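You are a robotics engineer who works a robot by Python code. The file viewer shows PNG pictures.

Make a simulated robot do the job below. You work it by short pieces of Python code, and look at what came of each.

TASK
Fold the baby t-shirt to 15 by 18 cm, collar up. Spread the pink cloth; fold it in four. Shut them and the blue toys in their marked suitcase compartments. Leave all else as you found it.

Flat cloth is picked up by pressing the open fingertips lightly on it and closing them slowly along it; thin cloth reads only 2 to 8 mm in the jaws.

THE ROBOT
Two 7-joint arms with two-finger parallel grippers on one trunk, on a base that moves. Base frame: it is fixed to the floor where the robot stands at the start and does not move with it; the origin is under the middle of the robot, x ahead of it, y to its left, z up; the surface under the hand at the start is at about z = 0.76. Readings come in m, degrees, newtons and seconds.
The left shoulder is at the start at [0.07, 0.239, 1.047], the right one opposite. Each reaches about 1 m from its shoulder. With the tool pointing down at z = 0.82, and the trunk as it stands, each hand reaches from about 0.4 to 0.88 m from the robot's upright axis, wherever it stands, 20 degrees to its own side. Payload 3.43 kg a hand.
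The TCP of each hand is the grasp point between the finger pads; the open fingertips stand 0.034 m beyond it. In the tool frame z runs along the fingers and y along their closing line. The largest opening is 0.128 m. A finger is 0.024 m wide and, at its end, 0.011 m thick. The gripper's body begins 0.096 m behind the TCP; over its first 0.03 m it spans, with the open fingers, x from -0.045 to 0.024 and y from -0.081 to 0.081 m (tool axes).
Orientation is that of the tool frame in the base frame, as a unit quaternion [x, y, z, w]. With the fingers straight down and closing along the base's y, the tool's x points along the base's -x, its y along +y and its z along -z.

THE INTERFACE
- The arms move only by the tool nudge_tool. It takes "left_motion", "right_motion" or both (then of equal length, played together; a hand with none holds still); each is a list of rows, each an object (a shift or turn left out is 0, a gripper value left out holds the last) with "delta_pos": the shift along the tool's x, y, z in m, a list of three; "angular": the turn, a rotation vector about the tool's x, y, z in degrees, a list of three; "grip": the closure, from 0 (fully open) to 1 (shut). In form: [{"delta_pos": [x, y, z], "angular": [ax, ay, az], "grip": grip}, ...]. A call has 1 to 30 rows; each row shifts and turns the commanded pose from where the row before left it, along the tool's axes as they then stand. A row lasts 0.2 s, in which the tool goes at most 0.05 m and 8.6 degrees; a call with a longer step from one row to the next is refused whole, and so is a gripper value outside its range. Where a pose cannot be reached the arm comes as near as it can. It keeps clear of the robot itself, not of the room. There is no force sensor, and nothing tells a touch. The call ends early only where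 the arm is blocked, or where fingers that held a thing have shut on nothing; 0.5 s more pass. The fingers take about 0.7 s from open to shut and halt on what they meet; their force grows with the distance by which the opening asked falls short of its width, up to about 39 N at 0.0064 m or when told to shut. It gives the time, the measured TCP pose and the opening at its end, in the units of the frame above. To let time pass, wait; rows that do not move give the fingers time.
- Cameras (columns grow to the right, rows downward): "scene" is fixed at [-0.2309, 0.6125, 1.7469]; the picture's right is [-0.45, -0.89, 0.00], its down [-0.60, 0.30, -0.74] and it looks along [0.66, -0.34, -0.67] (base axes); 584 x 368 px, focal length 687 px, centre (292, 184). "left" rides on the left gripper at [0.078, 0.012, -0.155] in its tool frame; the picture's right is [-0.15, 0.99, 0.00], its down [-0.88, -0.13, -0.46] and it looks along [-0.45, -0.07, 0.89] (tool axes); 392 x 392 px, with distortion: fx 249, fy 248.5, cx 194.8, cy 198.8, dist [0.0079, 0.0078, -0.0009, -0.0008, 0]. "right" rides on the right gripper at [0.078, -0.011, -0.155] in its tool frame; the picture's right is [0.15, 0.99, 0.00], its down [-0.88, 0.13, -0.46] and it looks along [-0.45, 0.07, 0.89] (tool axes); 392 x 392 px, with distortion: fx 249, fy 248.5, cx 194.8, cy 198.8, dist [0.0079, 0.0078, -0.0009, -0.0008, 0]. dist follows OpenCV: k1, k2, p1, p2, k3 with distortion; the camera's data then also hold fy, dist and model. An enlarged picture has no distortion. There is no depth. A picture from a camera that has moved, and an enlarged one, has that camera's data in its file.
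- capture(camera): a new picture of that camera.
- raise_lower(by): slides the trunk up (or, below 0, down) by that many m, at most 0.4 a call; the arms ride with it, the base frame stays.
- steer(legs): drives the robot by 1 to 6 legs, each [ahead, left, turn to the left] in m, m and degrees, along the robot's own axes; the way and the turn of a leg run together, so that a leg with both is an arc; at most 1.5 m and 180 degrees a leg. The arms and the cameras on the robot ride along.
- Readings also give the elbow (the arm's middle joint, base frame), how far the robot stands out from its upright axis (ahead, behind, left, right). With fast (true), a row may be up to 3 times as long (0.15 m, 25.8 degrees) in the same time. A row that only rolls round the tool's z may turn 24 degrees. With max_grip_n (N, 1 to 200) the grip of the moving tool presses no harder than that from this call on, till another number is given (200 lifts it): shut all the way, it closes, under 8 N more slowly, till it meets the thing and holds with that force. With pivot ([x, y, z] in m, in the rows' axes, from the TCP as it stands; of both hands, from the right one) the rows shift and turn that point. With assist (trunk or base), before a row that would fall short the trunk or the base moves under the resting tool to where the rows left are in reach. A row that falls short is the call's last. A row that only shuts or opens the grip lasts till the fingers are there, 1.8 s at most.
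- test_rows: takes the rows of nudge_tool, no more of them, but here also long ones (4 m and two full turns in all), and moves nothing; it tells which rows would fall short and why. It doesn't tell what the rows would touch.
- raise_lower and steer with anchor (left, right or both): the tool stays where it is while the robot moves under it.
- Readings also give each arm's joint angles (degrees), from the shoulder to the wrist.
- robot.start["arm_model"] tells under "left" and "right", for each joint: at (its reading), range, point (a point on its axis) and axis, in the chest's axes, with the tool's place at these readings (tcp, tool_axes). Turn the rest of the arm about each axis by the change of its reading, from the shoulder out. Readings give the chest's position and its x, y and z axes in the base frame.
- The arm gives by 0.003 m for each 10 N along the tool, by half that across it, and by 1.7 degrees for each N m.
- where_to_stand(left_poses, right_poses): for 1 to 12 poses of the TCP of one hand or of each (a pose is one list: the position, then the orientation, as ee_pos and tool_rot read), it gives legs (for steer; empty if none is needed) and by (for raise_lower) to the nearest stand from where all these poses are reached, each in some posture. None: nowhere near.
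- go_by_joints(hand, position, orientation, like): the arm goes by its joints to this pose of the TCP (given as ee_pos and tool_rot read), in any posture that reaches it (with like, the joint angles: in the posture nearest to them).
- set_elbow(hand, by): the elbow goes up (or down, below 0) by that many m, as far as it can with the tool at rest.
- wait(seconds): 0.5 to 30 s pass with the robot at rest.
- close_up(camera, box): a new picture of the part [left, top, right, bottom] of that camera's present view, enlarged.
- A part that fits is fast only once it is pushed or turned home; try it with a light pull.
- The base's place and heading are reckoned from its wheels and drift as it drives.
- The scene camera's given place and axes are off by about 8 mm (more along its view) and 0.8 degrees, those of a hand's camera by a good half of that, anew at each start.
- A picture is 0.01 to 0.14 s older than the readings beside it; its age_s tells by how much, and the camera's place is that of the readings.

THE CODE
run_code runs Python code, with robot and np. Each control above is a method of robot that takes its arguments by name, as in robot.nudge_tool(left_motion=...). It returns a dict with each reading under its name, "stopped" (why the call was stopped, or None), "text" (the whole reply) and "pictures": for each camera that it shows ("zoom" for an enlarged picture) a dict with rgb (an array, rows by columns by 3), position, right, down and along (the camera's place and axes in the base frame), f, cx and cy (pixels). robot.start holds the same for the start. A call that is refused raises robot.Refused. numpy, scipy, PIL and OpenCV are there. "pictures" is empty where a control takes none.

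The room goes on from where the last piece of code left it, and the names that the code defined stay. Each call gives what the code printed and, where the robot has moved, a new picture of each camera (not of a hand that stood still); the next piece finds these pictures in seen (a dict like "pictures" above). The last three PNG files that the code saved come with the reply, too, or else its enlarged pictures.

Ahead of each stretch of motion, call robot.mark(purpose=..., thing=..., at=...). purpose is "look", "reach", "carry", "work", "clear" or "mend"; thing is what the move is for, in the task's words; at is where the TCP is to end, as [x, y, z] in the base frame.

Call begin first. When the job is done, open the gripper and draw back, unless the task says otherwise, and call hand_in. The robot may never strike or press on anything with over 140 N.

Request:
begin()

```text
The code runs in /workdir/runs/start0.
time: 0.0
left_ee_pos: [0.4139, 0.4762, 1.0486]
left_tool_rot: [-0.001, 1.0, 0.0, -0.001]
left_width: 0.128
left_joint angles: [-0.6, 117.9, 17.3, 114.0, 122.0, -92.2, 29.2]
left_elbow: [0.103, 0.613, 1.256]
right_ee_pos: [0.5708, 0.0581, 1.071]
right_tool_rot: [0.0, 1.0, 0.0, -0.001]
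right_width: 0.128
right_joint angles: [117.7, 6.5, -89.8, 79.0, -63.5, 98.1, -105.5]
right_elbow: [0.45, -0.256, 1.247]
trunk travel left (down, up): [-0.527, 0.413]
robot x, y, heading: [-0.0014, 0.0007, -0.2]
stands out: [0.62, 0.3, 0.7, 0.32]
chest position: [0.0035, 0.0021, 1.047]
chest axes: [[1.0, -0.0001, -0.0033], [0.0, 1.0, -0.002], [0.0033, 0.002, 1.0]]
at 0 s; pictures: scene, right, left
```

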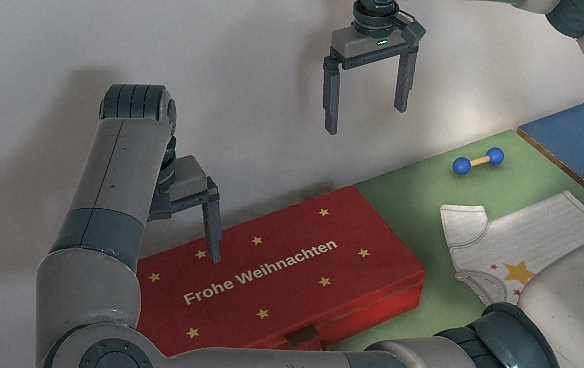

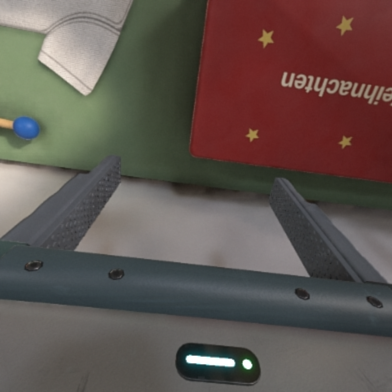

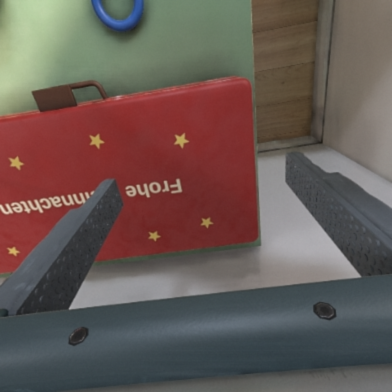

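```python
import json
s=robot.start
for k,v in s.items():
    if k=='pictures':
        for c,p in v.items():
            print(c,{kk:(vv if kk!='rgb' else vv.shape) for kk,vv in p.items()})
    else: print(k,v)
print([m for m in dir(robot) if not m.startswith('_')])
```

```text
stopped None
text time: 0.0
left_ee_pos: [0.4139, 0.4762, 1.0486]
left_tool_rot: [-0.001, 1.0, 0.0, -0.001]
left_width: 0.128
left_joint angles: [-0.6, 117.9, 17.3, 114.0, 122.0, -92.2, 29.2]
left_elbow: [0.103, 0.613, 1.256]
right_ee_pos: [0.5708, 0.0581, 1.071]
right_tool_rot: [0.0, 1.0, 0.0, -0.001]
right_width: 0.128
right_joint angles: [117.7, 6.5, -89.8, 79.0, -63.5, 98.1, -105.5]
right_elbow: [0.45, -0.256, 1.247]
trunk travel left (down, up): [-0.527, 0.413]
robot x, y, heading: [-0.0014, 0.0007, -0.2]
stands out: [0.62, 0.3, 0.7, 0.32]
chest position: [0.0035, 0.0021, 1.047]
chest axes: [[1.0, -0.0001, -0.0033], [0.0, 1.0, -0.002], [0.0033, 0.002, 1.0]]
time 0.0
left_ee_pos [0.4139, 0.4762, 1.0486]
left_tool_rot [-0.001, 1.0, 0.0, -0.001]
left_width 0.128
left_joint angles [-0.6, 117.9, 17.3, 114.0, 122.0, -92.2, 29.2]
left_elbow [0.103, 0.613, 1.256]
right_ee_pos [0.5708, 0.0581, 1.071]
right_tool_rot [0.0, 1.0, 0.0, -0.001]
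right_width 0.128
right_joint angles [117.7, 6.5, -89.8, 79.0, -63.5, 98.1, -105.5]
right_elbow [0.45, -0.256, 1.247]
trunk travel left (down, up) [-0.527, 0.413]
robot x, y, heading [-0.0014, 0.0007, -0.2]
stands out [0.62, 0.3, 0.7, 0.32]
chest position [0.0035, 0.0021, 1.047]
chest axes [[1.0, -0.0001, -0.0033], [0.0, 1.0, -0.002], [0.0033, 0.002, 1.0]]
scene {'position': array([-0.2309,  0.6125,  1.7469]), 'right': array([-0.4527, -0.8916,  0.    ]), 'down': array([-0.5971,  0.3032, -0.7427]), 'along': array([ 0.6622, -0.3362, -0.6697]), 'f': 686.7, 'cx': 292.0, 'cy': 184.0, 'age_s': 0.044, 'rgb': (368, 584, 3)}
right {'position': array([0.4931, 0.0462, 1.2256]), 'right': array([-0.1455,  0.9893,  0.0015]), 'down': array([0.8814, 0.1289, 0.4543]), 'along': array([ 0.4493,  0.0673, -0.8909]), 'f': 249.0, 'cx': 194.8, 'cy': 198.8, 'fy': 248.5, 'dist': array([ 0.0079,  0.0078, -0.0009, -0.0008,  0.    ]), 'model': 'radial', 'age_s': 0.038, 'rgb': (392, 392, 3)}
left {'position': array([0.3365, 0.4861, 1.2045]), 'right': array([1.458e-01, 9.893e-01, 8.000e-04]), 'down': array([ 0.8814, -0.1302,  0.4541]), 'along': array([ 0.4494, -0.0655, -0.891 ]), 'f': 249.0, 'cx': 194.8, 'cy': 198.8, 'fy': 248.5, 'dist': array([ 0.0079,  0.0078, -0.0009, -0.0008,  0.    ]), 'model': 'radial', 'age_s': 0.015, 'rgb': (392, 392, 3)}
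arm_model {'left': {'at': [-0.6, 117.94, 17.33, 114.03, 121.98, -92.24, 29.24], 'range': [[-66.0, 170.0], [-23.0, 147.0], [-147.0, 147.0], [2.0, 144.0], [-164.0, 164.0], [-115.0, 115.0], [-172.0, 172.0]], 'point': [[0.0665, 0.1612, 0.0009], [0.0665, 0.2374, 0.001], [0.067, 0.3508, 0.0615], [0.0992, 0.6109, 0.2109], [0.206, 0.5828, 0.2329], [0.4056, 0.4713, 0.2426], [0.4059, 0.4715, 0.1876]], 'axis': [[0.0, -1.0, -0.002], [1.0, 0.0, -0.0072], [-0.0034, -0.8825, -0.4703], [0.2918, 0.449, -0.8445], [-0.8722, 0.4873, -0.0423], [-0.4875, -0.8731, -0.0055], [-0.0055, -0.0033, 1.0]], 'slides': [False, False, False, False, False, False, False], 'tcp': [0.4069, 0.4721, 0.0066], 'tool_axes': [[-1.0, -0.0011, -0.0055], [-0.0011, 1.0, 0.0033], [0.0055, 0.0033, -1.0]]}, 'right': {'at': [117.68, 6.51, -89.8, 79.02, -63.53, 98.08, -105.48], 'range': [[-66.0, 170.0], [-23.0, 147.0], [-147.0, 147.0], [2.0, 144.0], [-164.0, 164.0], [-115.0, 115.0], [-172.0, 172.0]], 'point': [[0.0665, -0.1654, 0.0003], [0.0665, -0.2415, 0.0001], [0.1794, -0.2562, 0.0598], [0.446, -0.258, 0.2009], [0.502, -0.1652, 0.231], [0.5624, 0.0531, 0.2643], [0.5627, 0.0533, 0.2093]], 'axis': [[0.0, -1.0, -0.002], [0.4674, 0.0017, -0.884], [0.8783, -0.1143, 0.4642], [-0.4678, -0.0052, 0.8838], [0.264, 0.9535, 0.1454], [-0.9636, 0.2674, -0.0041], [0.0053, 0.0036, -1.0]], 'slides': [False, False, False, False, False, False, False], 'tcp': [0.5637, 0.0539, 0.0283], 'tool_axes': [[-1.0, 0.0006, -0.0053], [0.0006, 1.0, 0.0036], [0.0053, 0.0036, -1.0]]}}
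['Refused', 'start']
at 0 s; pictures: none, as the robot has not moved
```

```python
from PIL import Image, ImageDraw
import cv2
from scipy.spatial.transform import Rotation as Rot
np.set_printoptions(precision=4,suppress=True)
def up(p,name,s=2.5):
    im=Image.fromarray(p['rgb']); im=im.resize((int(im.width*s),int(im.height*s)),Image.BICUBIC); im.save(name)
def ray(p,u,v):
    x=(u-p['cx'])/p['f']; y=(v-p['cy'])/p.get('fy',p['f'])
    if 'dist' in p and p['dist'] is not None and np.any(p['dist']):
        K=np.array([[p['f'],0,p['cx']],[0,p.get('fy',p['f']),p['cy']],[0,0,1]])
        x,y=cv2.undistortPoints(np.array([[[u,v]]],float),K,np.array(p['dist'],float))[0,0]
    d=np.array(p['along'])+x*np.array(p['right'])+y*np.array(p['down'])
    return np.array(p['position']),d/np.linalg.norm(d)
def onz(p,u,v,z=0.76):
    o,d=ray(p,u,v); return o+d*(z-o[2])/d[2]
def proj(p,X):
    X=np.atleast_2d(np.array(X,float))-np.array(p['position'])
    c=np.stack([X@np.array(p['right']),X@np.array(p['down']),X@np.array(p['along'])],1)
    K=np.array([[p['f'],0,p['cx']],[0,p.get('fy',p['f']),p['cy']],[0,0,1]])
    d=np.array(p['dist'],float) if 'dist' in p and p['dist'] is not None else np.zeros(5)
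    return cv2.projectPoints(c,np.zeros(3),np.zeros(3),K,d)[0][:,0]
def tri(*obs):
    A=np.zeros((3,3));b=np.zeros(3);R=[]
    for p,u,v in obs:
        o,d=ray(p,u,v);M=np.eye(3)-np.outer(d,d);A+=M;b+=M@o;R.append((o,M))
    X=np.linalg.solve(A,b); return X,[round(float(np.linalg.norm(M@(X-o))),4) for o,M in R]
P0=robot.start['pictures']
r=robot.close_up(camera='scene',box=[130,160,440,368]); z1=r['pictures']['zoom']
print({k:(v if k!='rgb' else v.shape) for k,v in z1.items()})
r=robot.close_up(camera='scene',box=[380,90,584,368]); z2=r['pictures']['zoom']
r=robot.close_up(camera='left',box=[0,0,280,280]); z3=r['pictures']['zoom']
```

```text
{'position': array([-0.2309,  0.6125,  1.7469]), 'right': array([-0.4527, -0.8916,  0.    ]), 'down': array([-0.5971,  0.3032, -0.7427]), 'along': array([ 0.6622, -0.3362, -0.6697]), 'f': 1214.9, 'cx': 304.4, 'cy': 42.5, 'age_s': 0.044, 'rgb': (368, 584, 3)}
at 0 s; pictures: 002_zoom.png, 003_zoom.png, 004_zoom.png
```

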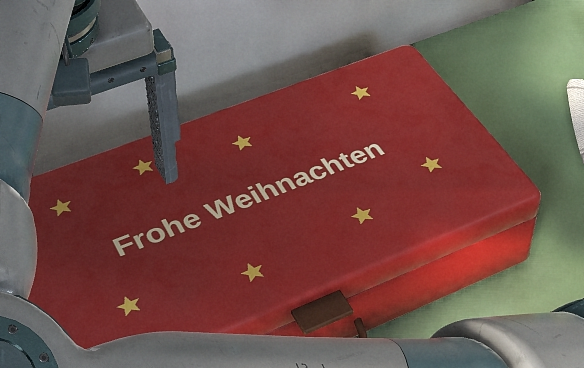

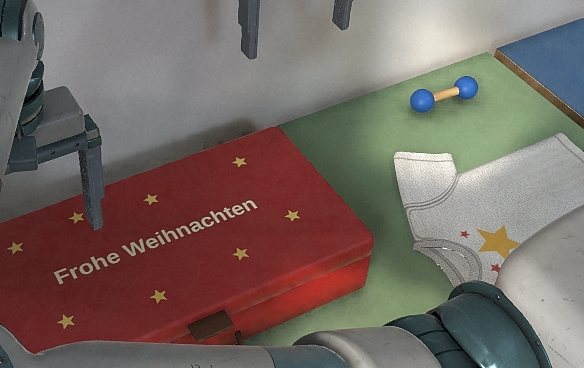

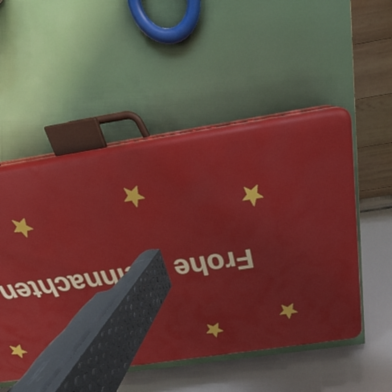

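```python
S,L,R_=P0['scene'],P0['left'],P0['right']
up(S,'s.png',2.5);up(L,'l.png',2.5);up(R_,'r.png',2.5)
print('stars')
print(tri((S,324,212),(R_,252,135)))
print(tri((S,364,253),(R_,266,38)))
print(tri((S,325,282),(R_,345,26)))
print(tri((S,257,240),(R_,346,142),(L,12,252)))
print(tri((S,263,314),(L,96,141)),tri((S,263,314),(L,16,162)))
print(tri((S,192,333),(L,181,140)),tri((S,192,333),(L,96,141)))
print(tri((S,154,277),(L,207,222)),tri((S,154,277),(L,154,236)))
print('ball',tri((S,461,166),(R_,26,128)))
print('sleeve',tri((S,441,206),(R_,86,96)),tri((S,484,206),(R_,38,59)))
for n,(u,v) in dict(tablecorner=(514,129),tb=(356,184),ball2=(495,156),hem=(567,191),collar=(460,277),star=(519,272)).items(): print(n,onz(S,u,v))
for n,(u,v) in dict(ring=(117,10),corner=(260,245),c2=(251,0)).items(): print(n,onz(L,u,v))
```

```text
stars
(array([0.5634, 0.1434, 0.847 ]), [0.0014, 0.0014])
(array([0.4414, 0.1304, 0.8462]), [0.0014, 0.0014])
(array([0.4153, 0.224 , 0.8465]), [0.0021, 0.0021])
(array([0.5221, 0.256 , 0.9177]), [0.0524, 0.024, 0.0464])
(array([0.4018, 0.3397, 0.8489]), [0.0055, 0.0055]) (array([0.3575, 0.3484, 0.9707]), [0.0445, 0.0445])
(array([0.422 , 0.4563, 0.8402]), [0.0028, 0.0028]) (array([0.3552, 0.4394, 0.9812]), [0.0491, 0.0491])
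(array([0.5856, 0.4722, 0.8118]), [0.0005, 0.0005]) (array([0.3773, 0.4851, 1.0939]), [0.0388, 0.0388])
ball (array([ 0.6295, -0.2436,  0.7592]), [0.0, 0.0])
sleeve (array([ 0.5603, -0.1416,  0.7401]), [0.0008, 0.0008]) (array([ 0.5134, -0.2148,  0.7476]), [0.002, 0.002])
tablecorner [ 0.6807 -0.4367  0.76  ]
tb [ 0.6828 -0.0054  0.76  ]
ball2 [ 0.6222 -0.3323  0.76  ]
hem [ 0.461  -0.3932  0.76  ]
collar [ 0.372  -0.0451  0.76  ]
star [ 0.3317 -0.1514  0.76  ]
ring [0.2435 0.3876 0.76  ]
corner [0.6956 0.5795 0.76  ]
c2 [0.2599 0.5782 0.76  ]
at 0 s; pictures: s.png, l.png, r.png
```

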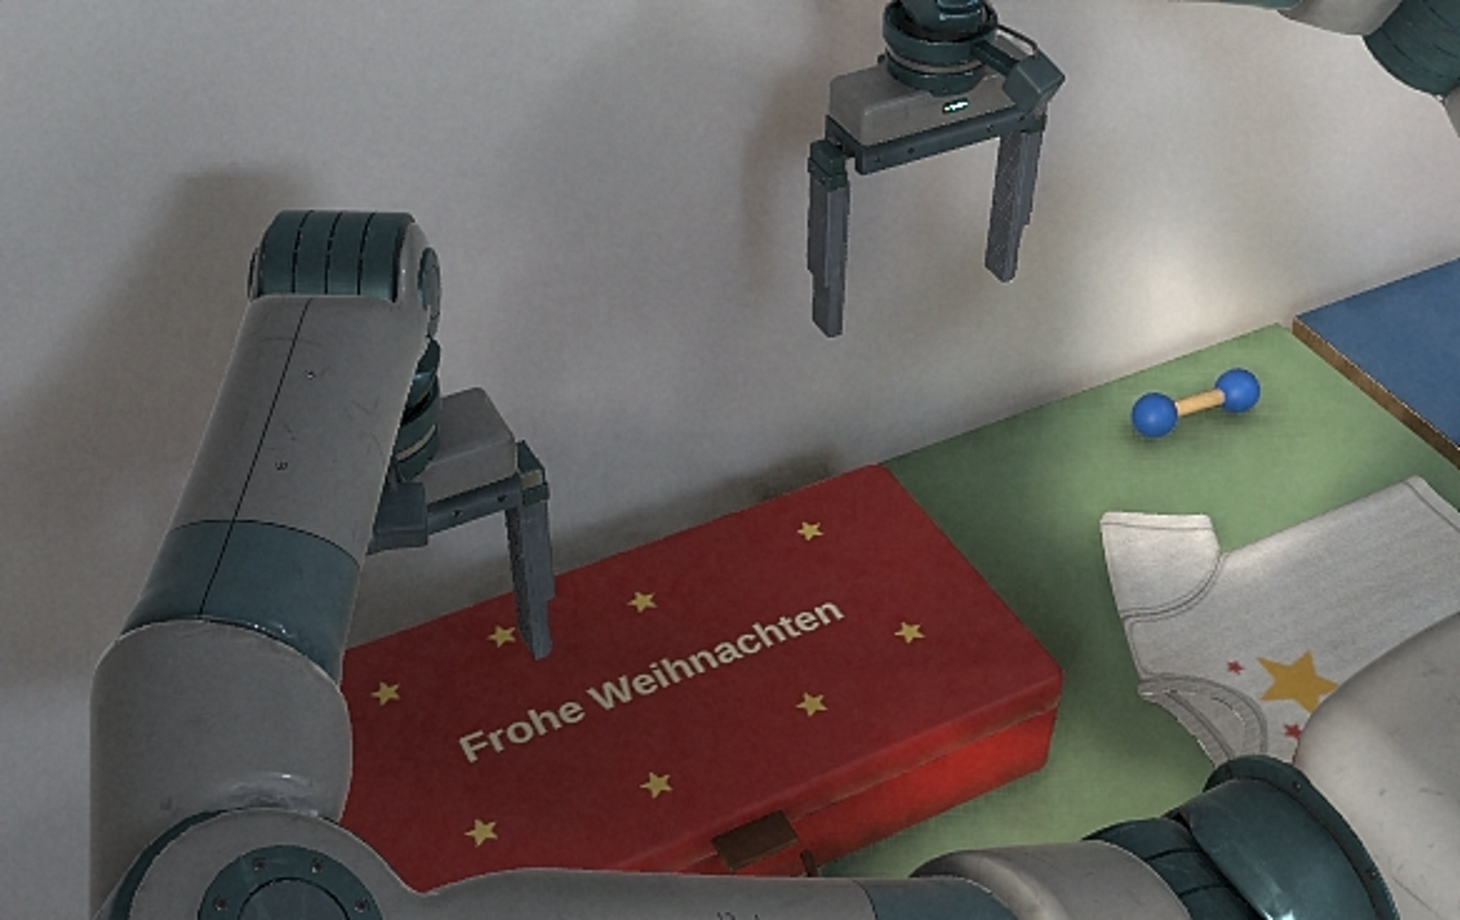

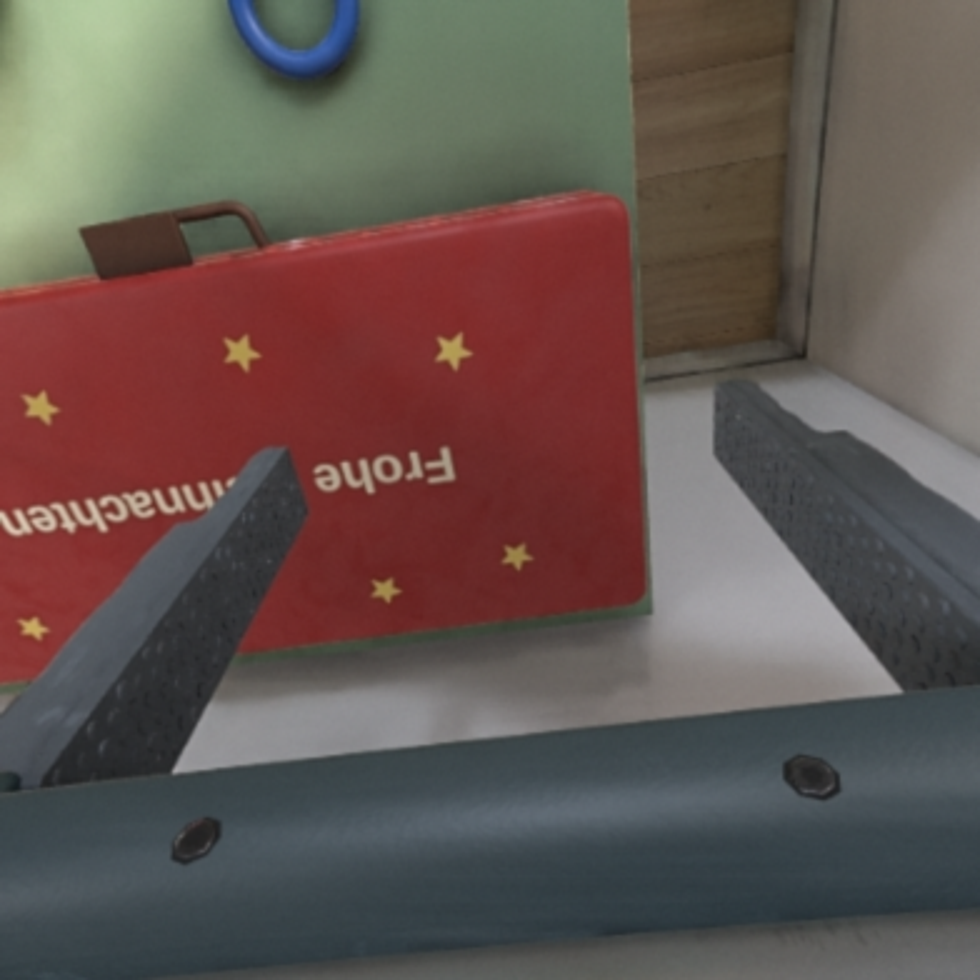

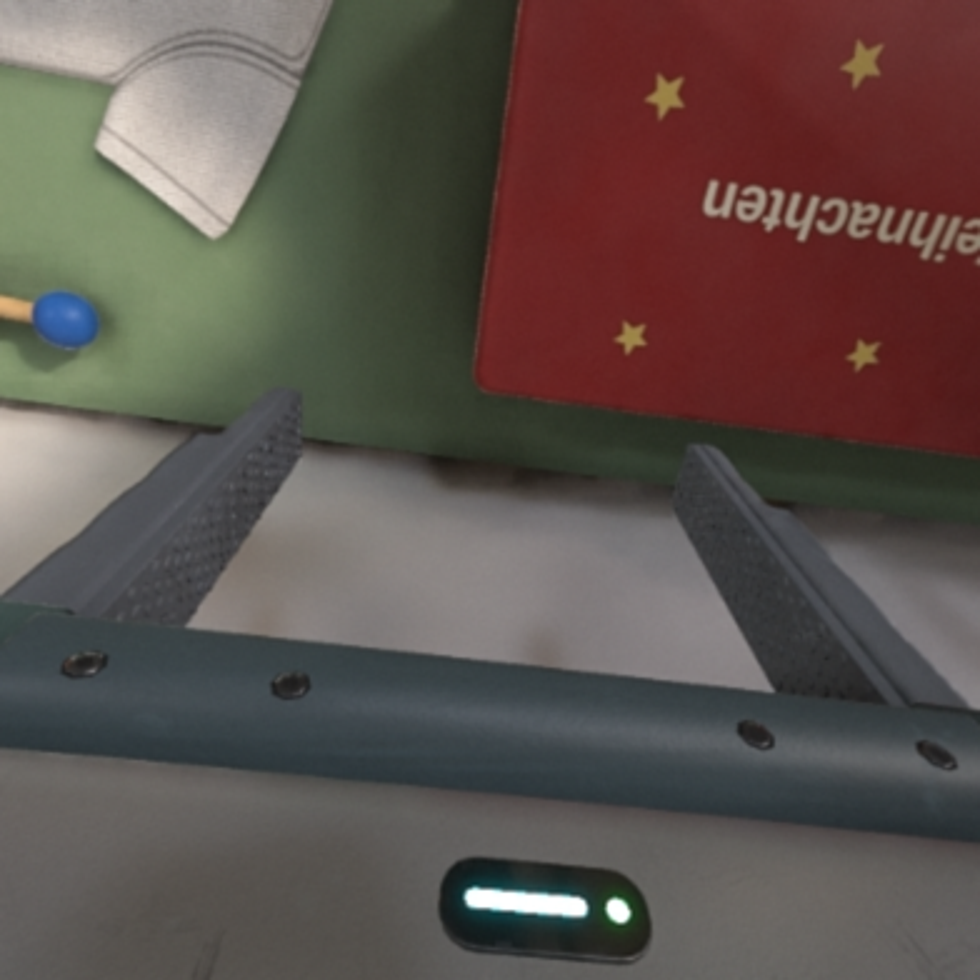

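```python
from scipy.spatial.transform import Slerp
ST=dict(robot.start)
def upd(r):
    for k,v in r.items():
        if k not in('pictures','text'): ST[k]=v
    return r
def pose(h): return np.array(ST[h+'_ee_pos'],float),Rot.from_quat(ST[h+'_tool_rot'])
RD=Rot.from_quat([0,1,0,0])
def ori(yaw=0,pitch=0,roll=0):
    # pitch>0: fingers point forward (in the yawed frame); roll>0: fingers point to the left
    return Rot.from_euler('z',yaw,degrees=True)*Rot.from_euler('y',-pitch,degrees=True)*Rot.from_euler('x',roll,degrees=True)*RD
def rows_from(p,R,poses):
    rows=[]
    for q,Q,g in poses:
        d=R.inv().apply(np.array(q)-p); a=(R.inv()*Q).as_rotvec(degrees=True)
        row={'delta_pos':[float(x) for x in d],'angular':[float(x) for x in a]}
        if g is not None: row['grip']=float(np.clip(g,0,1))
        rows.append(row); p=np.array(q,float);R=Q
    return rows
def nseg(p,R,q,Q,v=0.045,w=8.0):
    return max(1,int(np.ceil(max(np.linalg.norm(np.array(q)-p)/v,(R.inv()*Q).magnitude()*180/np.pi/w))))
def seg(p,R,q,Q,n,g0=None,g1=None):
    sl=Slerp([0,1],Rot.concatenate([R,Q])); out=[]
    for i in range(1,n+1):
        t=i/n
        g=None if g1 is None else (g1 if g0 is None else g0+(g1-g0)*t)
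        out.append((p+(np.array(q)-p)*t,sl(t),g))
    return out
CMD={h:pose(h) for h in('left','right')}
GR={'left':0.0,'right':0.0}
def build(way,v=0.045,w=8.0):
    # way: list of dicts {left:(p,R,g), right:(p,R,g), n:, v:}
    hands=[h for h in('left','right') if any(h in s for s in way)]
    cur={h:(CMD[h][0].copy(),CMD[h][1],GR[h]) for h in hands}; out={h:[] for h in hands}
    for s in way:
        tg={}
        for h in hands:
            t=s.get(h,(None,None,None))
            tg[h]=(cur[h][0] if t[0] is None else np.array(t[0],float),cur[h][1] if t[1] is None else t[1],cur[h][2] if t[2] is None else t[2])
        n=max([nseg(cur[h][0],cur[h][1],tg[h][0],tg[h][1],s.get('v',v),w) for h in hands]+[s.get('n',1)])
        for h in hands:
            out[h]+=seg(cur[h][0],cur[h][1],tg[h][0],tg[h][1],n,cur[h][2],tg[h][2]); cur[h]=tg[h]
    return out
def show():
    for h in('left','right'):
        p,R=pose(h); print(h,p,'err',(p-CMD[h][0])*1000,'rot err %.1f'%((R.inv()*CMD[h][1]).magnitude()*57.3),'w',ST[h+'_width'],'J',ST[h+'_joint angles'],'elb',ST[h+'_elbow'])
    print('t',ST['time'],'base',ST['robot x, y, heading'],'chest',ST['chest position'])
def test(way,**k):
    out=build(way,**k); N=len(next(iter(out.values())))
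    step=int(np.ceil(N/30)); a={}
    for h in out:
        ps=out[h][step-1::step]
        if (N%step): ps=ps[:29]+[out[h][-1]]
        a[h+'_motion']=rows_from(*CMD[h],ps)
    print(N,'rows:',robot.test_rows(**a)['text'])
def go(way,v=0.045,w=8.0,quiet=False,**kw):
    out=build(way,v,w); N=len(next(iter(out.values()))); r=None
    for i in range(0,N,30):
        a={h+'_motion':rows_from(*CMD[h],out[h][i:i+30]) for h in out}
        r=upd(robot.nudge_tool(**a,**kw))
        for h in out:
            q,Q,g=out[h][i:i+30][-1]; CMD[h]=(q,Q); GR[h]=g
        if r['stopped']:
            print('STOPPED',r['stopped']); print(r['text']); 
            for h in out: CMD[h]=pose(h)
            break
    if not quiet: show()
    return r
def sync():
    for h in('left','right'): CMD[h]=pose(h)
test([dict(right=([0.42,-0.36,1.10],ori(0,0),0),left=([0.36,0.2,1.08],ori(0,0),0))])
test([dict(right=([0.40,-0.30,1.10],ori(0,-10),0),left=([0.38,0.25,1.08],ori(0,-10),0))])
```

```text
10 rows: every row is in reach
9 rows: every row is in reach
at 0 s; pictures: scene
```

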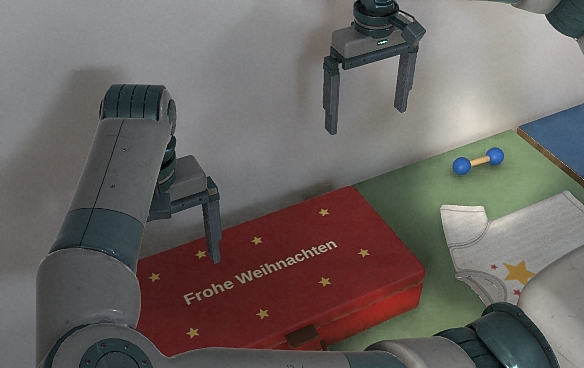

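```python
robot.mark(purpose='reach',thing='baby t-shirt',at=[0.33,0.058,1.071])
r=upd(robot.steer(legs=[[-0.24,0,0]])); print(r['text']); sync()
```

```text
time: 2.5
left_ee_pos: [0.1712, 0.477, 1.0487]
left_tool_rot: [-0.001, 1.0, -0.001, -0.001]
left_width: 0.128
left_joint angles: [-0.7, 118.0, 17.4, 113.9, 122.1, -92.3, 29.2]
left_elbow: [-0.14, 0.614, 1.256]
right_ee_pos: [0.3285, 0.0589, 1.0711]
right_tool_rot: [0.0, 1.0, -0.001, -0.002]
right_width: 0.128
right_joint angles: [117.7, 6.4, -89.8, 78.8, -63.5, 98.2, -105.6]
right_elbow: [0.207, -0.254, 1.247]
trunk travel left (down, up): [-0.527, 0.413]
robot x, y, heading: [-0.2432, 0.0014, -0.1]
stands out: [0.62, 0.3, 0.7, 0.32]
chest position: [-0.2391, 0.0025, 1.047]
chest axes: [[1.0, 0.0005, -0.0036], [-0.0005, 1.0, -0.002], [0.0036, 0.002, 1.0]]
at 2 s; pictures: scene, right, left
```

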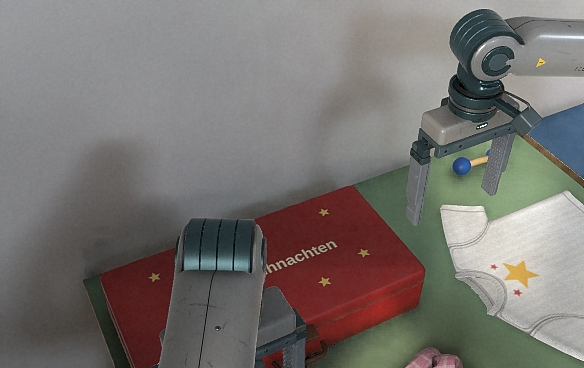

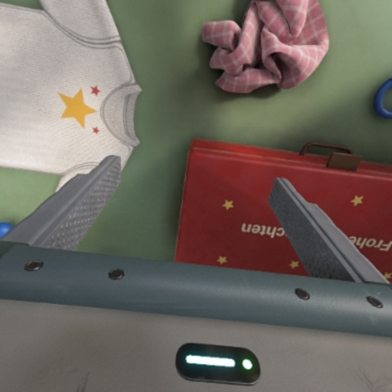

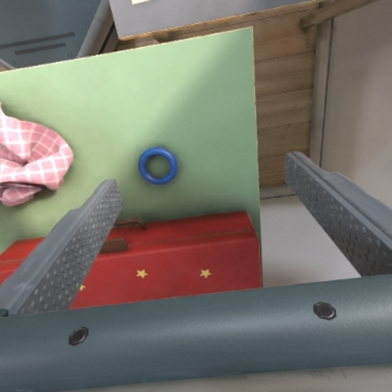

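```python
P1=dict(seen)
up(P1['scene'],'s.png',2.5);up(P1['left'],'l.png',2.5);up(P1['right'],'r.png',2.5)
```

```text
at 2 s; pictures: s.png, l.png, r.png
```

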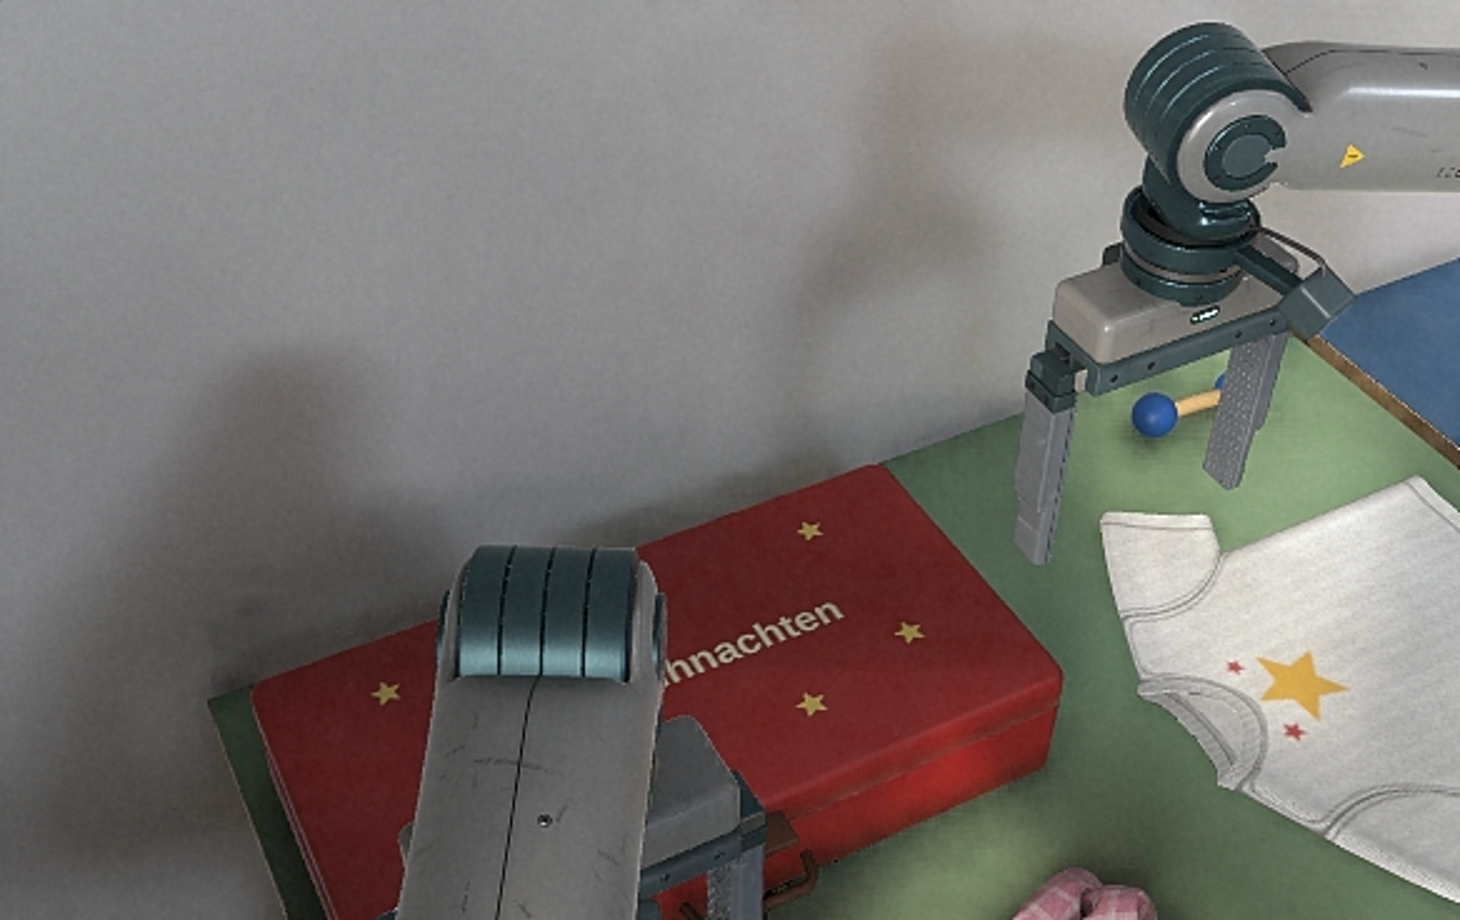

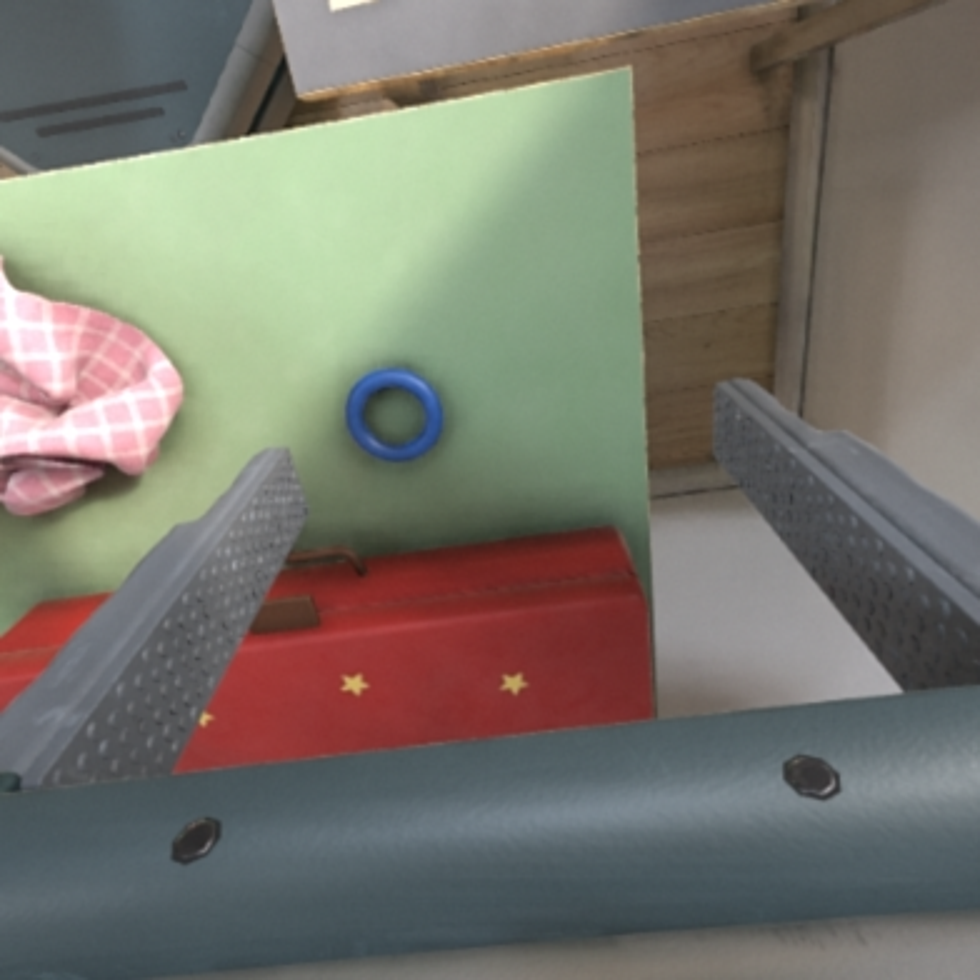

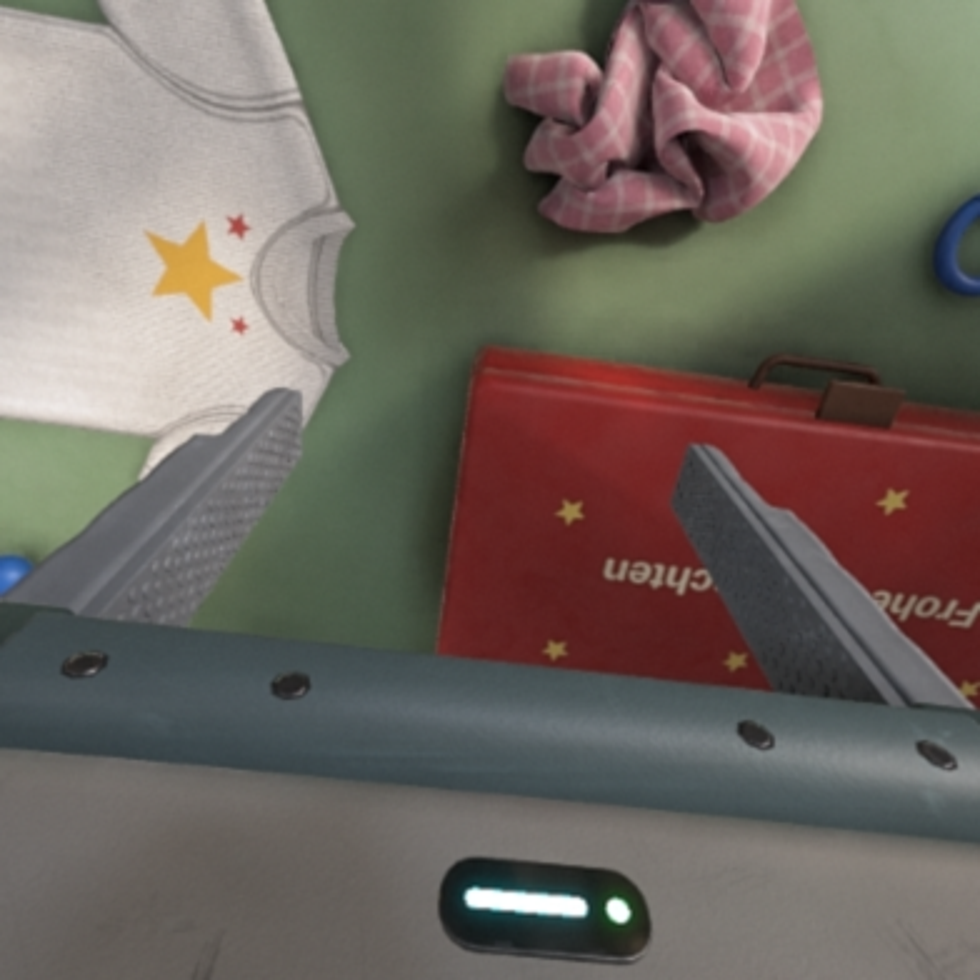

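```python
def zoom(c,box,name=None,s=2):
    r=robot.close_up(camera=c,box=box); p=r['pictures']['zoom']
    if name: up(p,name,s)
    return p
za=zoom('scene',[430,230,540,330],'a.png',2)
zb=zoom('right',[70,60,170,160],'b.png',2)
zc=zoom('right',[190,0,340,150],'c.png',2)
S,L,R_=P1['scene'],P1['left'],P1['right']
f=1/2.5
def q(p,u,v,s=2.5): return (p,(u+.5)/s-.5,(v+.5)/s-.5)
print('redstar1',tri(q(S,1235,667),q(R_,239,325)))
print('redstar2',tri(q(S,1295,732),q(R_,238,226)))
print('startip',tri(q(S,1349,687),q(R_,146,231)))
print('lidstar',tri(q(S,909,632),q(R_,570,511),(P0['right'],266,38)),tri(q(R_,570,511),(P0['right'],266,38)))
print('lidstar2',tri(q(L,514,684),q(P0['left'],453,351)),tri(q(L,355,684),q(P0['left'],241,353)))
print('ring',tri(q(L,395,415),q(P0['left'],296,20)))
for n,(u,v) in dict(fl=(632,68),f0=(0,180)).items(): print(n,onz(*q(L,u,v),z=0.745))
```

```text
redstar1 (array([ 0.3722, -0.1245,  0.7489]), [0.0022, 0.0022])
redstar2 (array([ 0.3033, -0.1242,  0.7464]), [0.0027, 0.0027])
startip (array([ 0.3161, -0.1864,  0.7504]), [0.0026, 0.0026])
lidstar (array([0.442 , 0.1315, 0.8481]), [0.0015, 0.0015, 0.0007]) (array([0.4426, 0.1319, 0.8484]), [0.0009, 0.0009])
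lidstar2 (array([0.4154, 0.4572, 0.8669]), [0.0015, 0.0015]) (array([0.3999, 0.3435, 0.8663]), [0.0019, 0.0019])
ring (array([0.2402, 0.3915, 0.7551]), [0.0026, 0.0026])
fl [0.0466 0.5827 0.745 ]
f0 [0.0496 0.1727 0.745 ]
at 2 s; pictures: a.png, b.png, c.png
```

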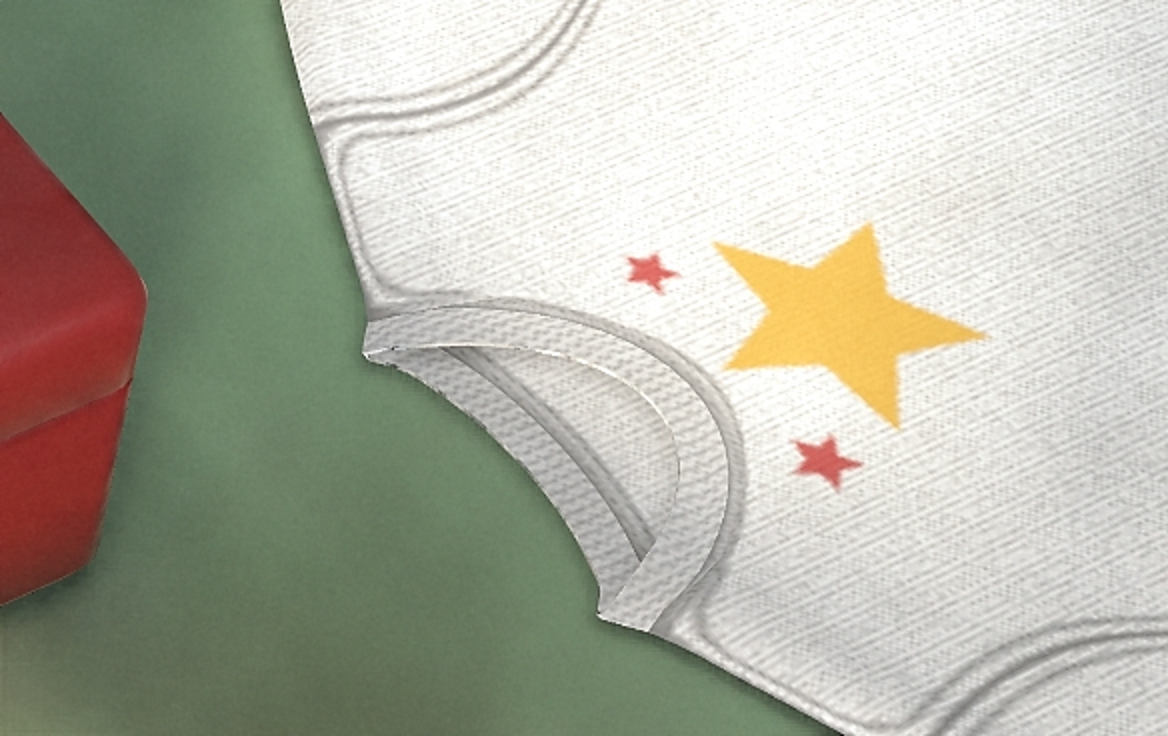

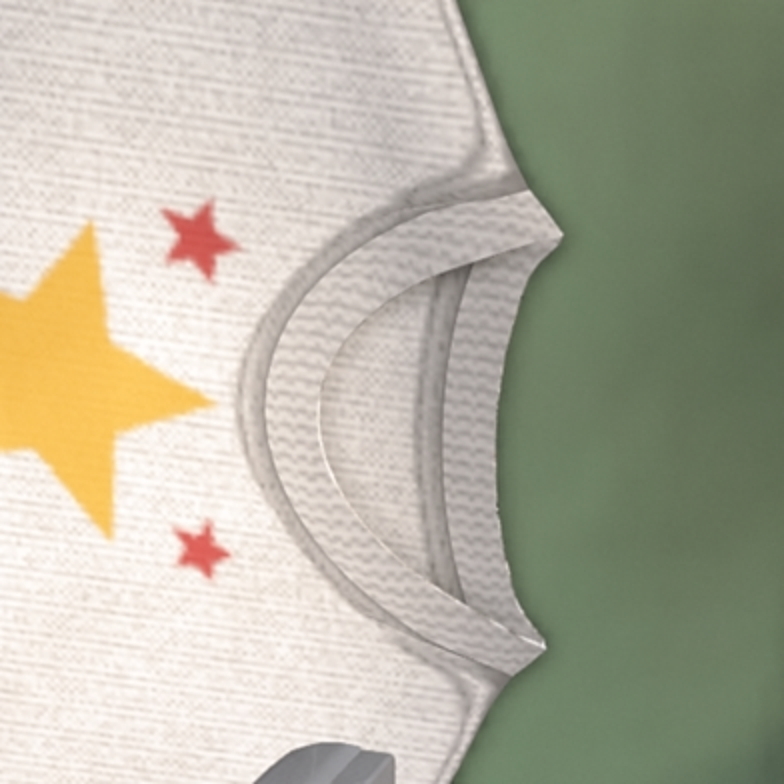

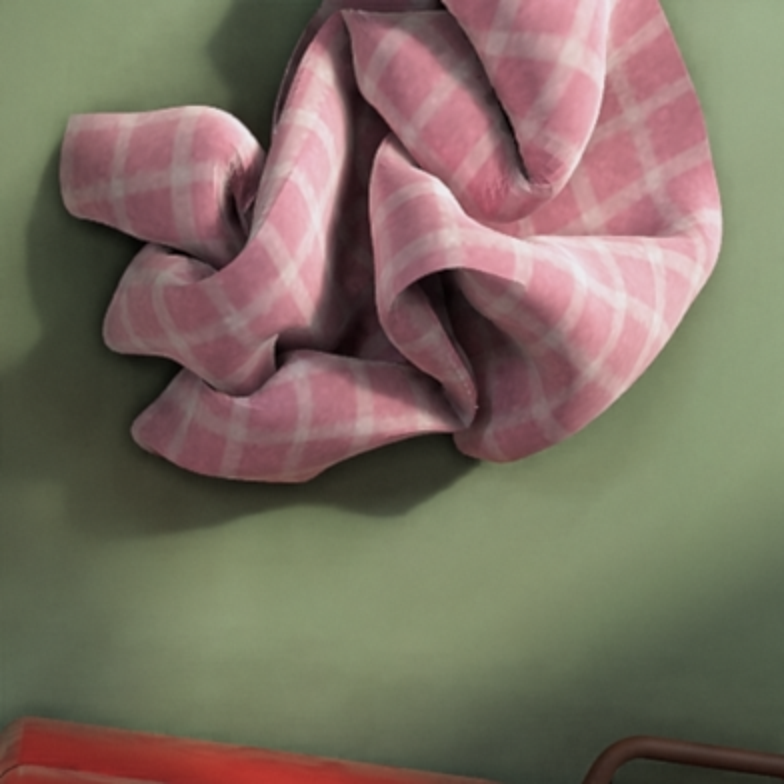

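```python
def ortho(p,z=0.748,xr=(0.0,0.72),yr=(-0.55,0.62),res=0.001,name=None,grid=0.05,pts=None):
    xs=np.arange(xr[1],xr[0],-res); ys=np.arange(yr[1],yr[0],-res)
    X,Y=np.meshgrid(xs,ys,indexing='ij'); Pw=np.stack([X,Y,np.full_like(X,z)],-1)-np.array(p['position'])
    a=Pw@np.array(p['along']); x=Pw@np.array(p['right'])/a; y=Pw@np.array(p['down'])/a
    if p.get('dist') is not None:
        k1,k2,p1,p2,k3=p['dist']; r2=x*x+y*y; fct=1+k1*r2+k2*r2*r2
        x,y=x*fct+2*p1*x*y+p2*(r2+2*x*x),y*fct+p1*(r2+2*y*y)+2*p2*x*y
    u=(x*p['f']+p['cx']).astype(np.float32); v=(y*p.get('fy',p['f'])+p['cy']).astype(np.float32); u[a<=0]=-10
    im=cv2.remap(p['rgb'],u,v,cv2.INTER_CUBIC)
    if name:
        o=im.copy()
        if grid:
            for gx in np.arange(np.ceil(xr[0]/grid)*grid,xr[1],grid):
                i=int(round((xr[1]-gx)/res)); cv2.line(o,(0,i),(o.shape[1],i),(0,255,255),1)
            for gy in np.arange(np.ceil(yr[0]/grid)*grid,yr[1],grid):
                j=int(round((yr[1]-gy)/res)); cv2.line(o,(j,0),(j,o.shape[0]),(0,255,255),1)
            o=cv2.addWeighted(o,0.3,im,0.7,0)
            for gx in np.arange(np.ceil(xr[0]/grid)*grid,xr[1],grid):
                i=int(round((xr[1]-gx)/res)); cv2.putText(o,'%.2f'%gx,(2,i-2),0,0.4,(255,255,0),1)
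            for gy in np.arange(np.ceil(yr[0]/grid)*grid,yr[1],grid):
                j=int(round((yr[1]-gy)/res)); cv2.putText(o,'%.2f'%gy,(j+1,12),0,0.4,(255,255,0),1)
        for pt in (pts or []): cv2.circle(o,(int((yr[1]-pt[1])/res),int((xr[1]-pt[0])/res)),4,(255,0,0),1)
        Image.fromarray(o).save(name)
    return im
ortho(S,name='a.png');ortho(R_,name='b.png');ortho(L,name='c.png',xr=(-0.2,0.6),yr=(-0.2,0.9))
```

```text
at 2 s; pictures: a.png, b.png, c.png
```

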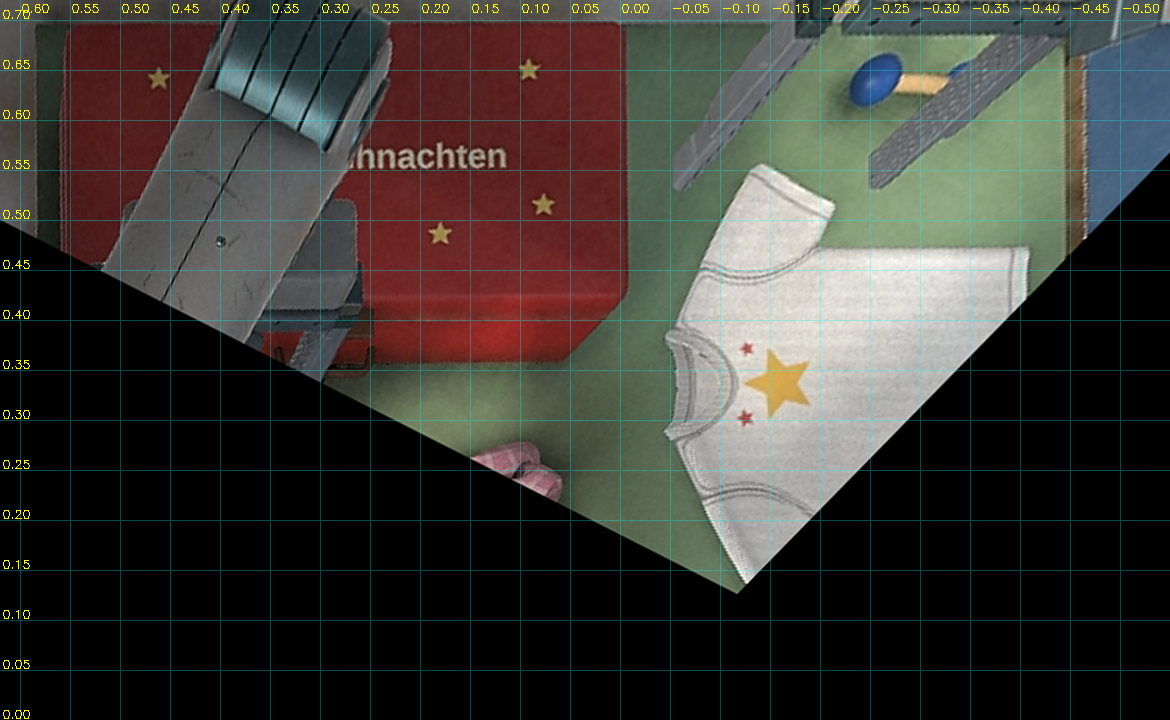

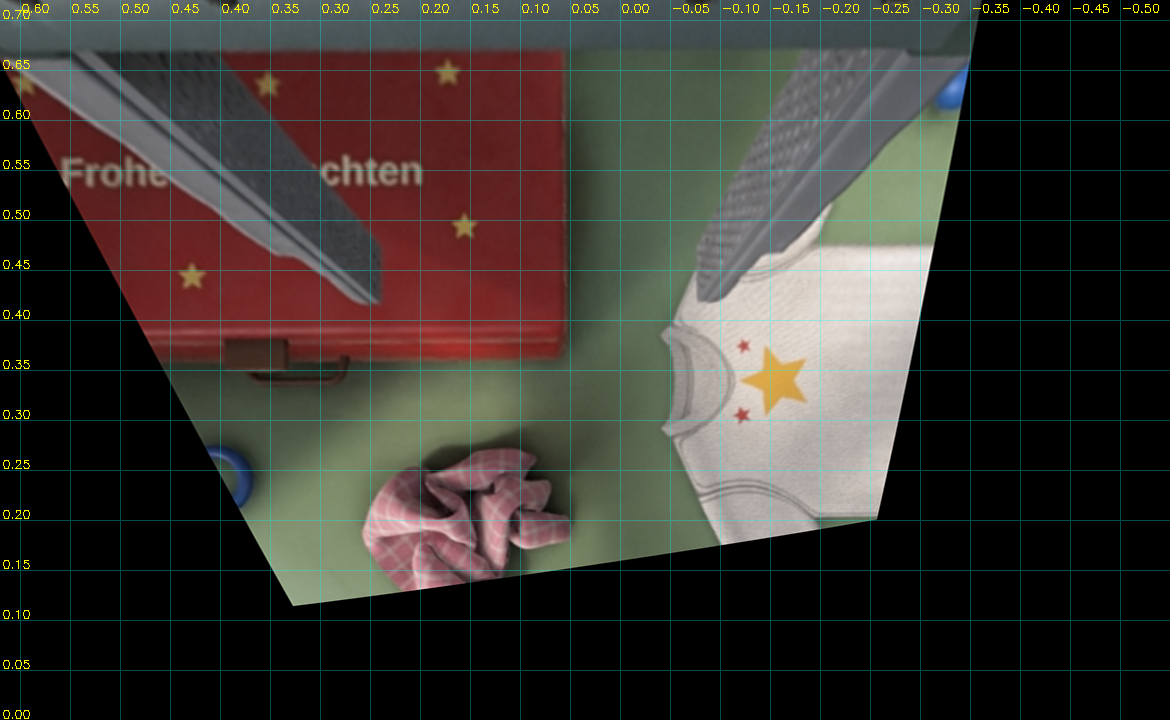

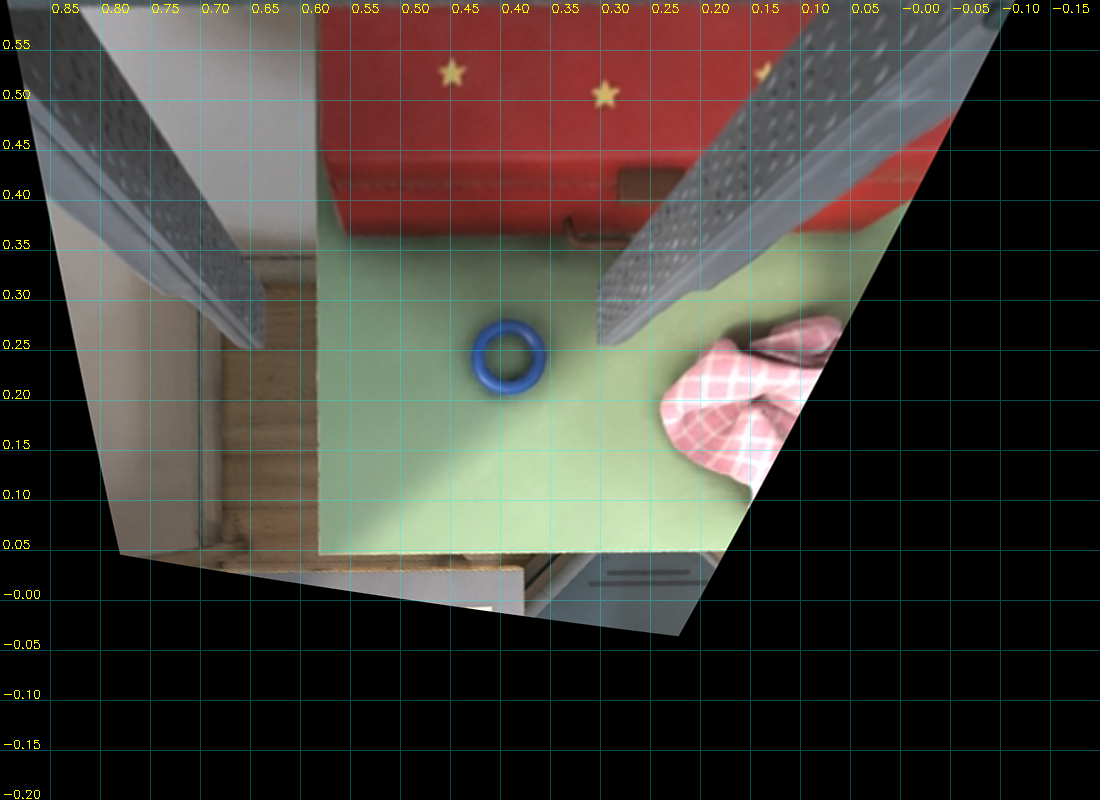

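```python
way=[dict(right=([0.16,-0.36,1.09],ori(0,0),0),left=([0.19,0.10,1.07],ori(-30,0),0))]
test(way)
robot.mark(purpose='reach',thing='baby t-shirt',at=[0.263,-0.39,0.785])
r=go(way)
```

```text
11 rows: left hand would fall short: row 11 (row 11: joint 2 at its end (1 is at the shoulder); short by 0.018 m and 1.0 degrees; another posture of the arm reaches the last pose; with assist the robot looks for a place from which the rows are in reach)
left [0.1876 0.1171 1.0697] err [-2.4 17.1 -0.3] rot err 1.4 w 0.128 J [-51.4, 146.6, 86.8, 117.8, 126.8, -91.4, 55.2] elb [0.122, 0.449, 1.28]
right [ 0.1584 -0.3609  1.09  ] err [-1.6 -0.9  0. ] rot err 0.1 w 0.128 J [129.4, 65.3, -88.5, 119.7, -55.3, 112.8, -118.2] elb [-0.012, -0.614, 1.18]
t 6.1 base [-0.2432, 0.0014, -0.1] chest [-0.2396, -0.0004, 1.0469]
at 6 s; pictures: scene, right, left
```

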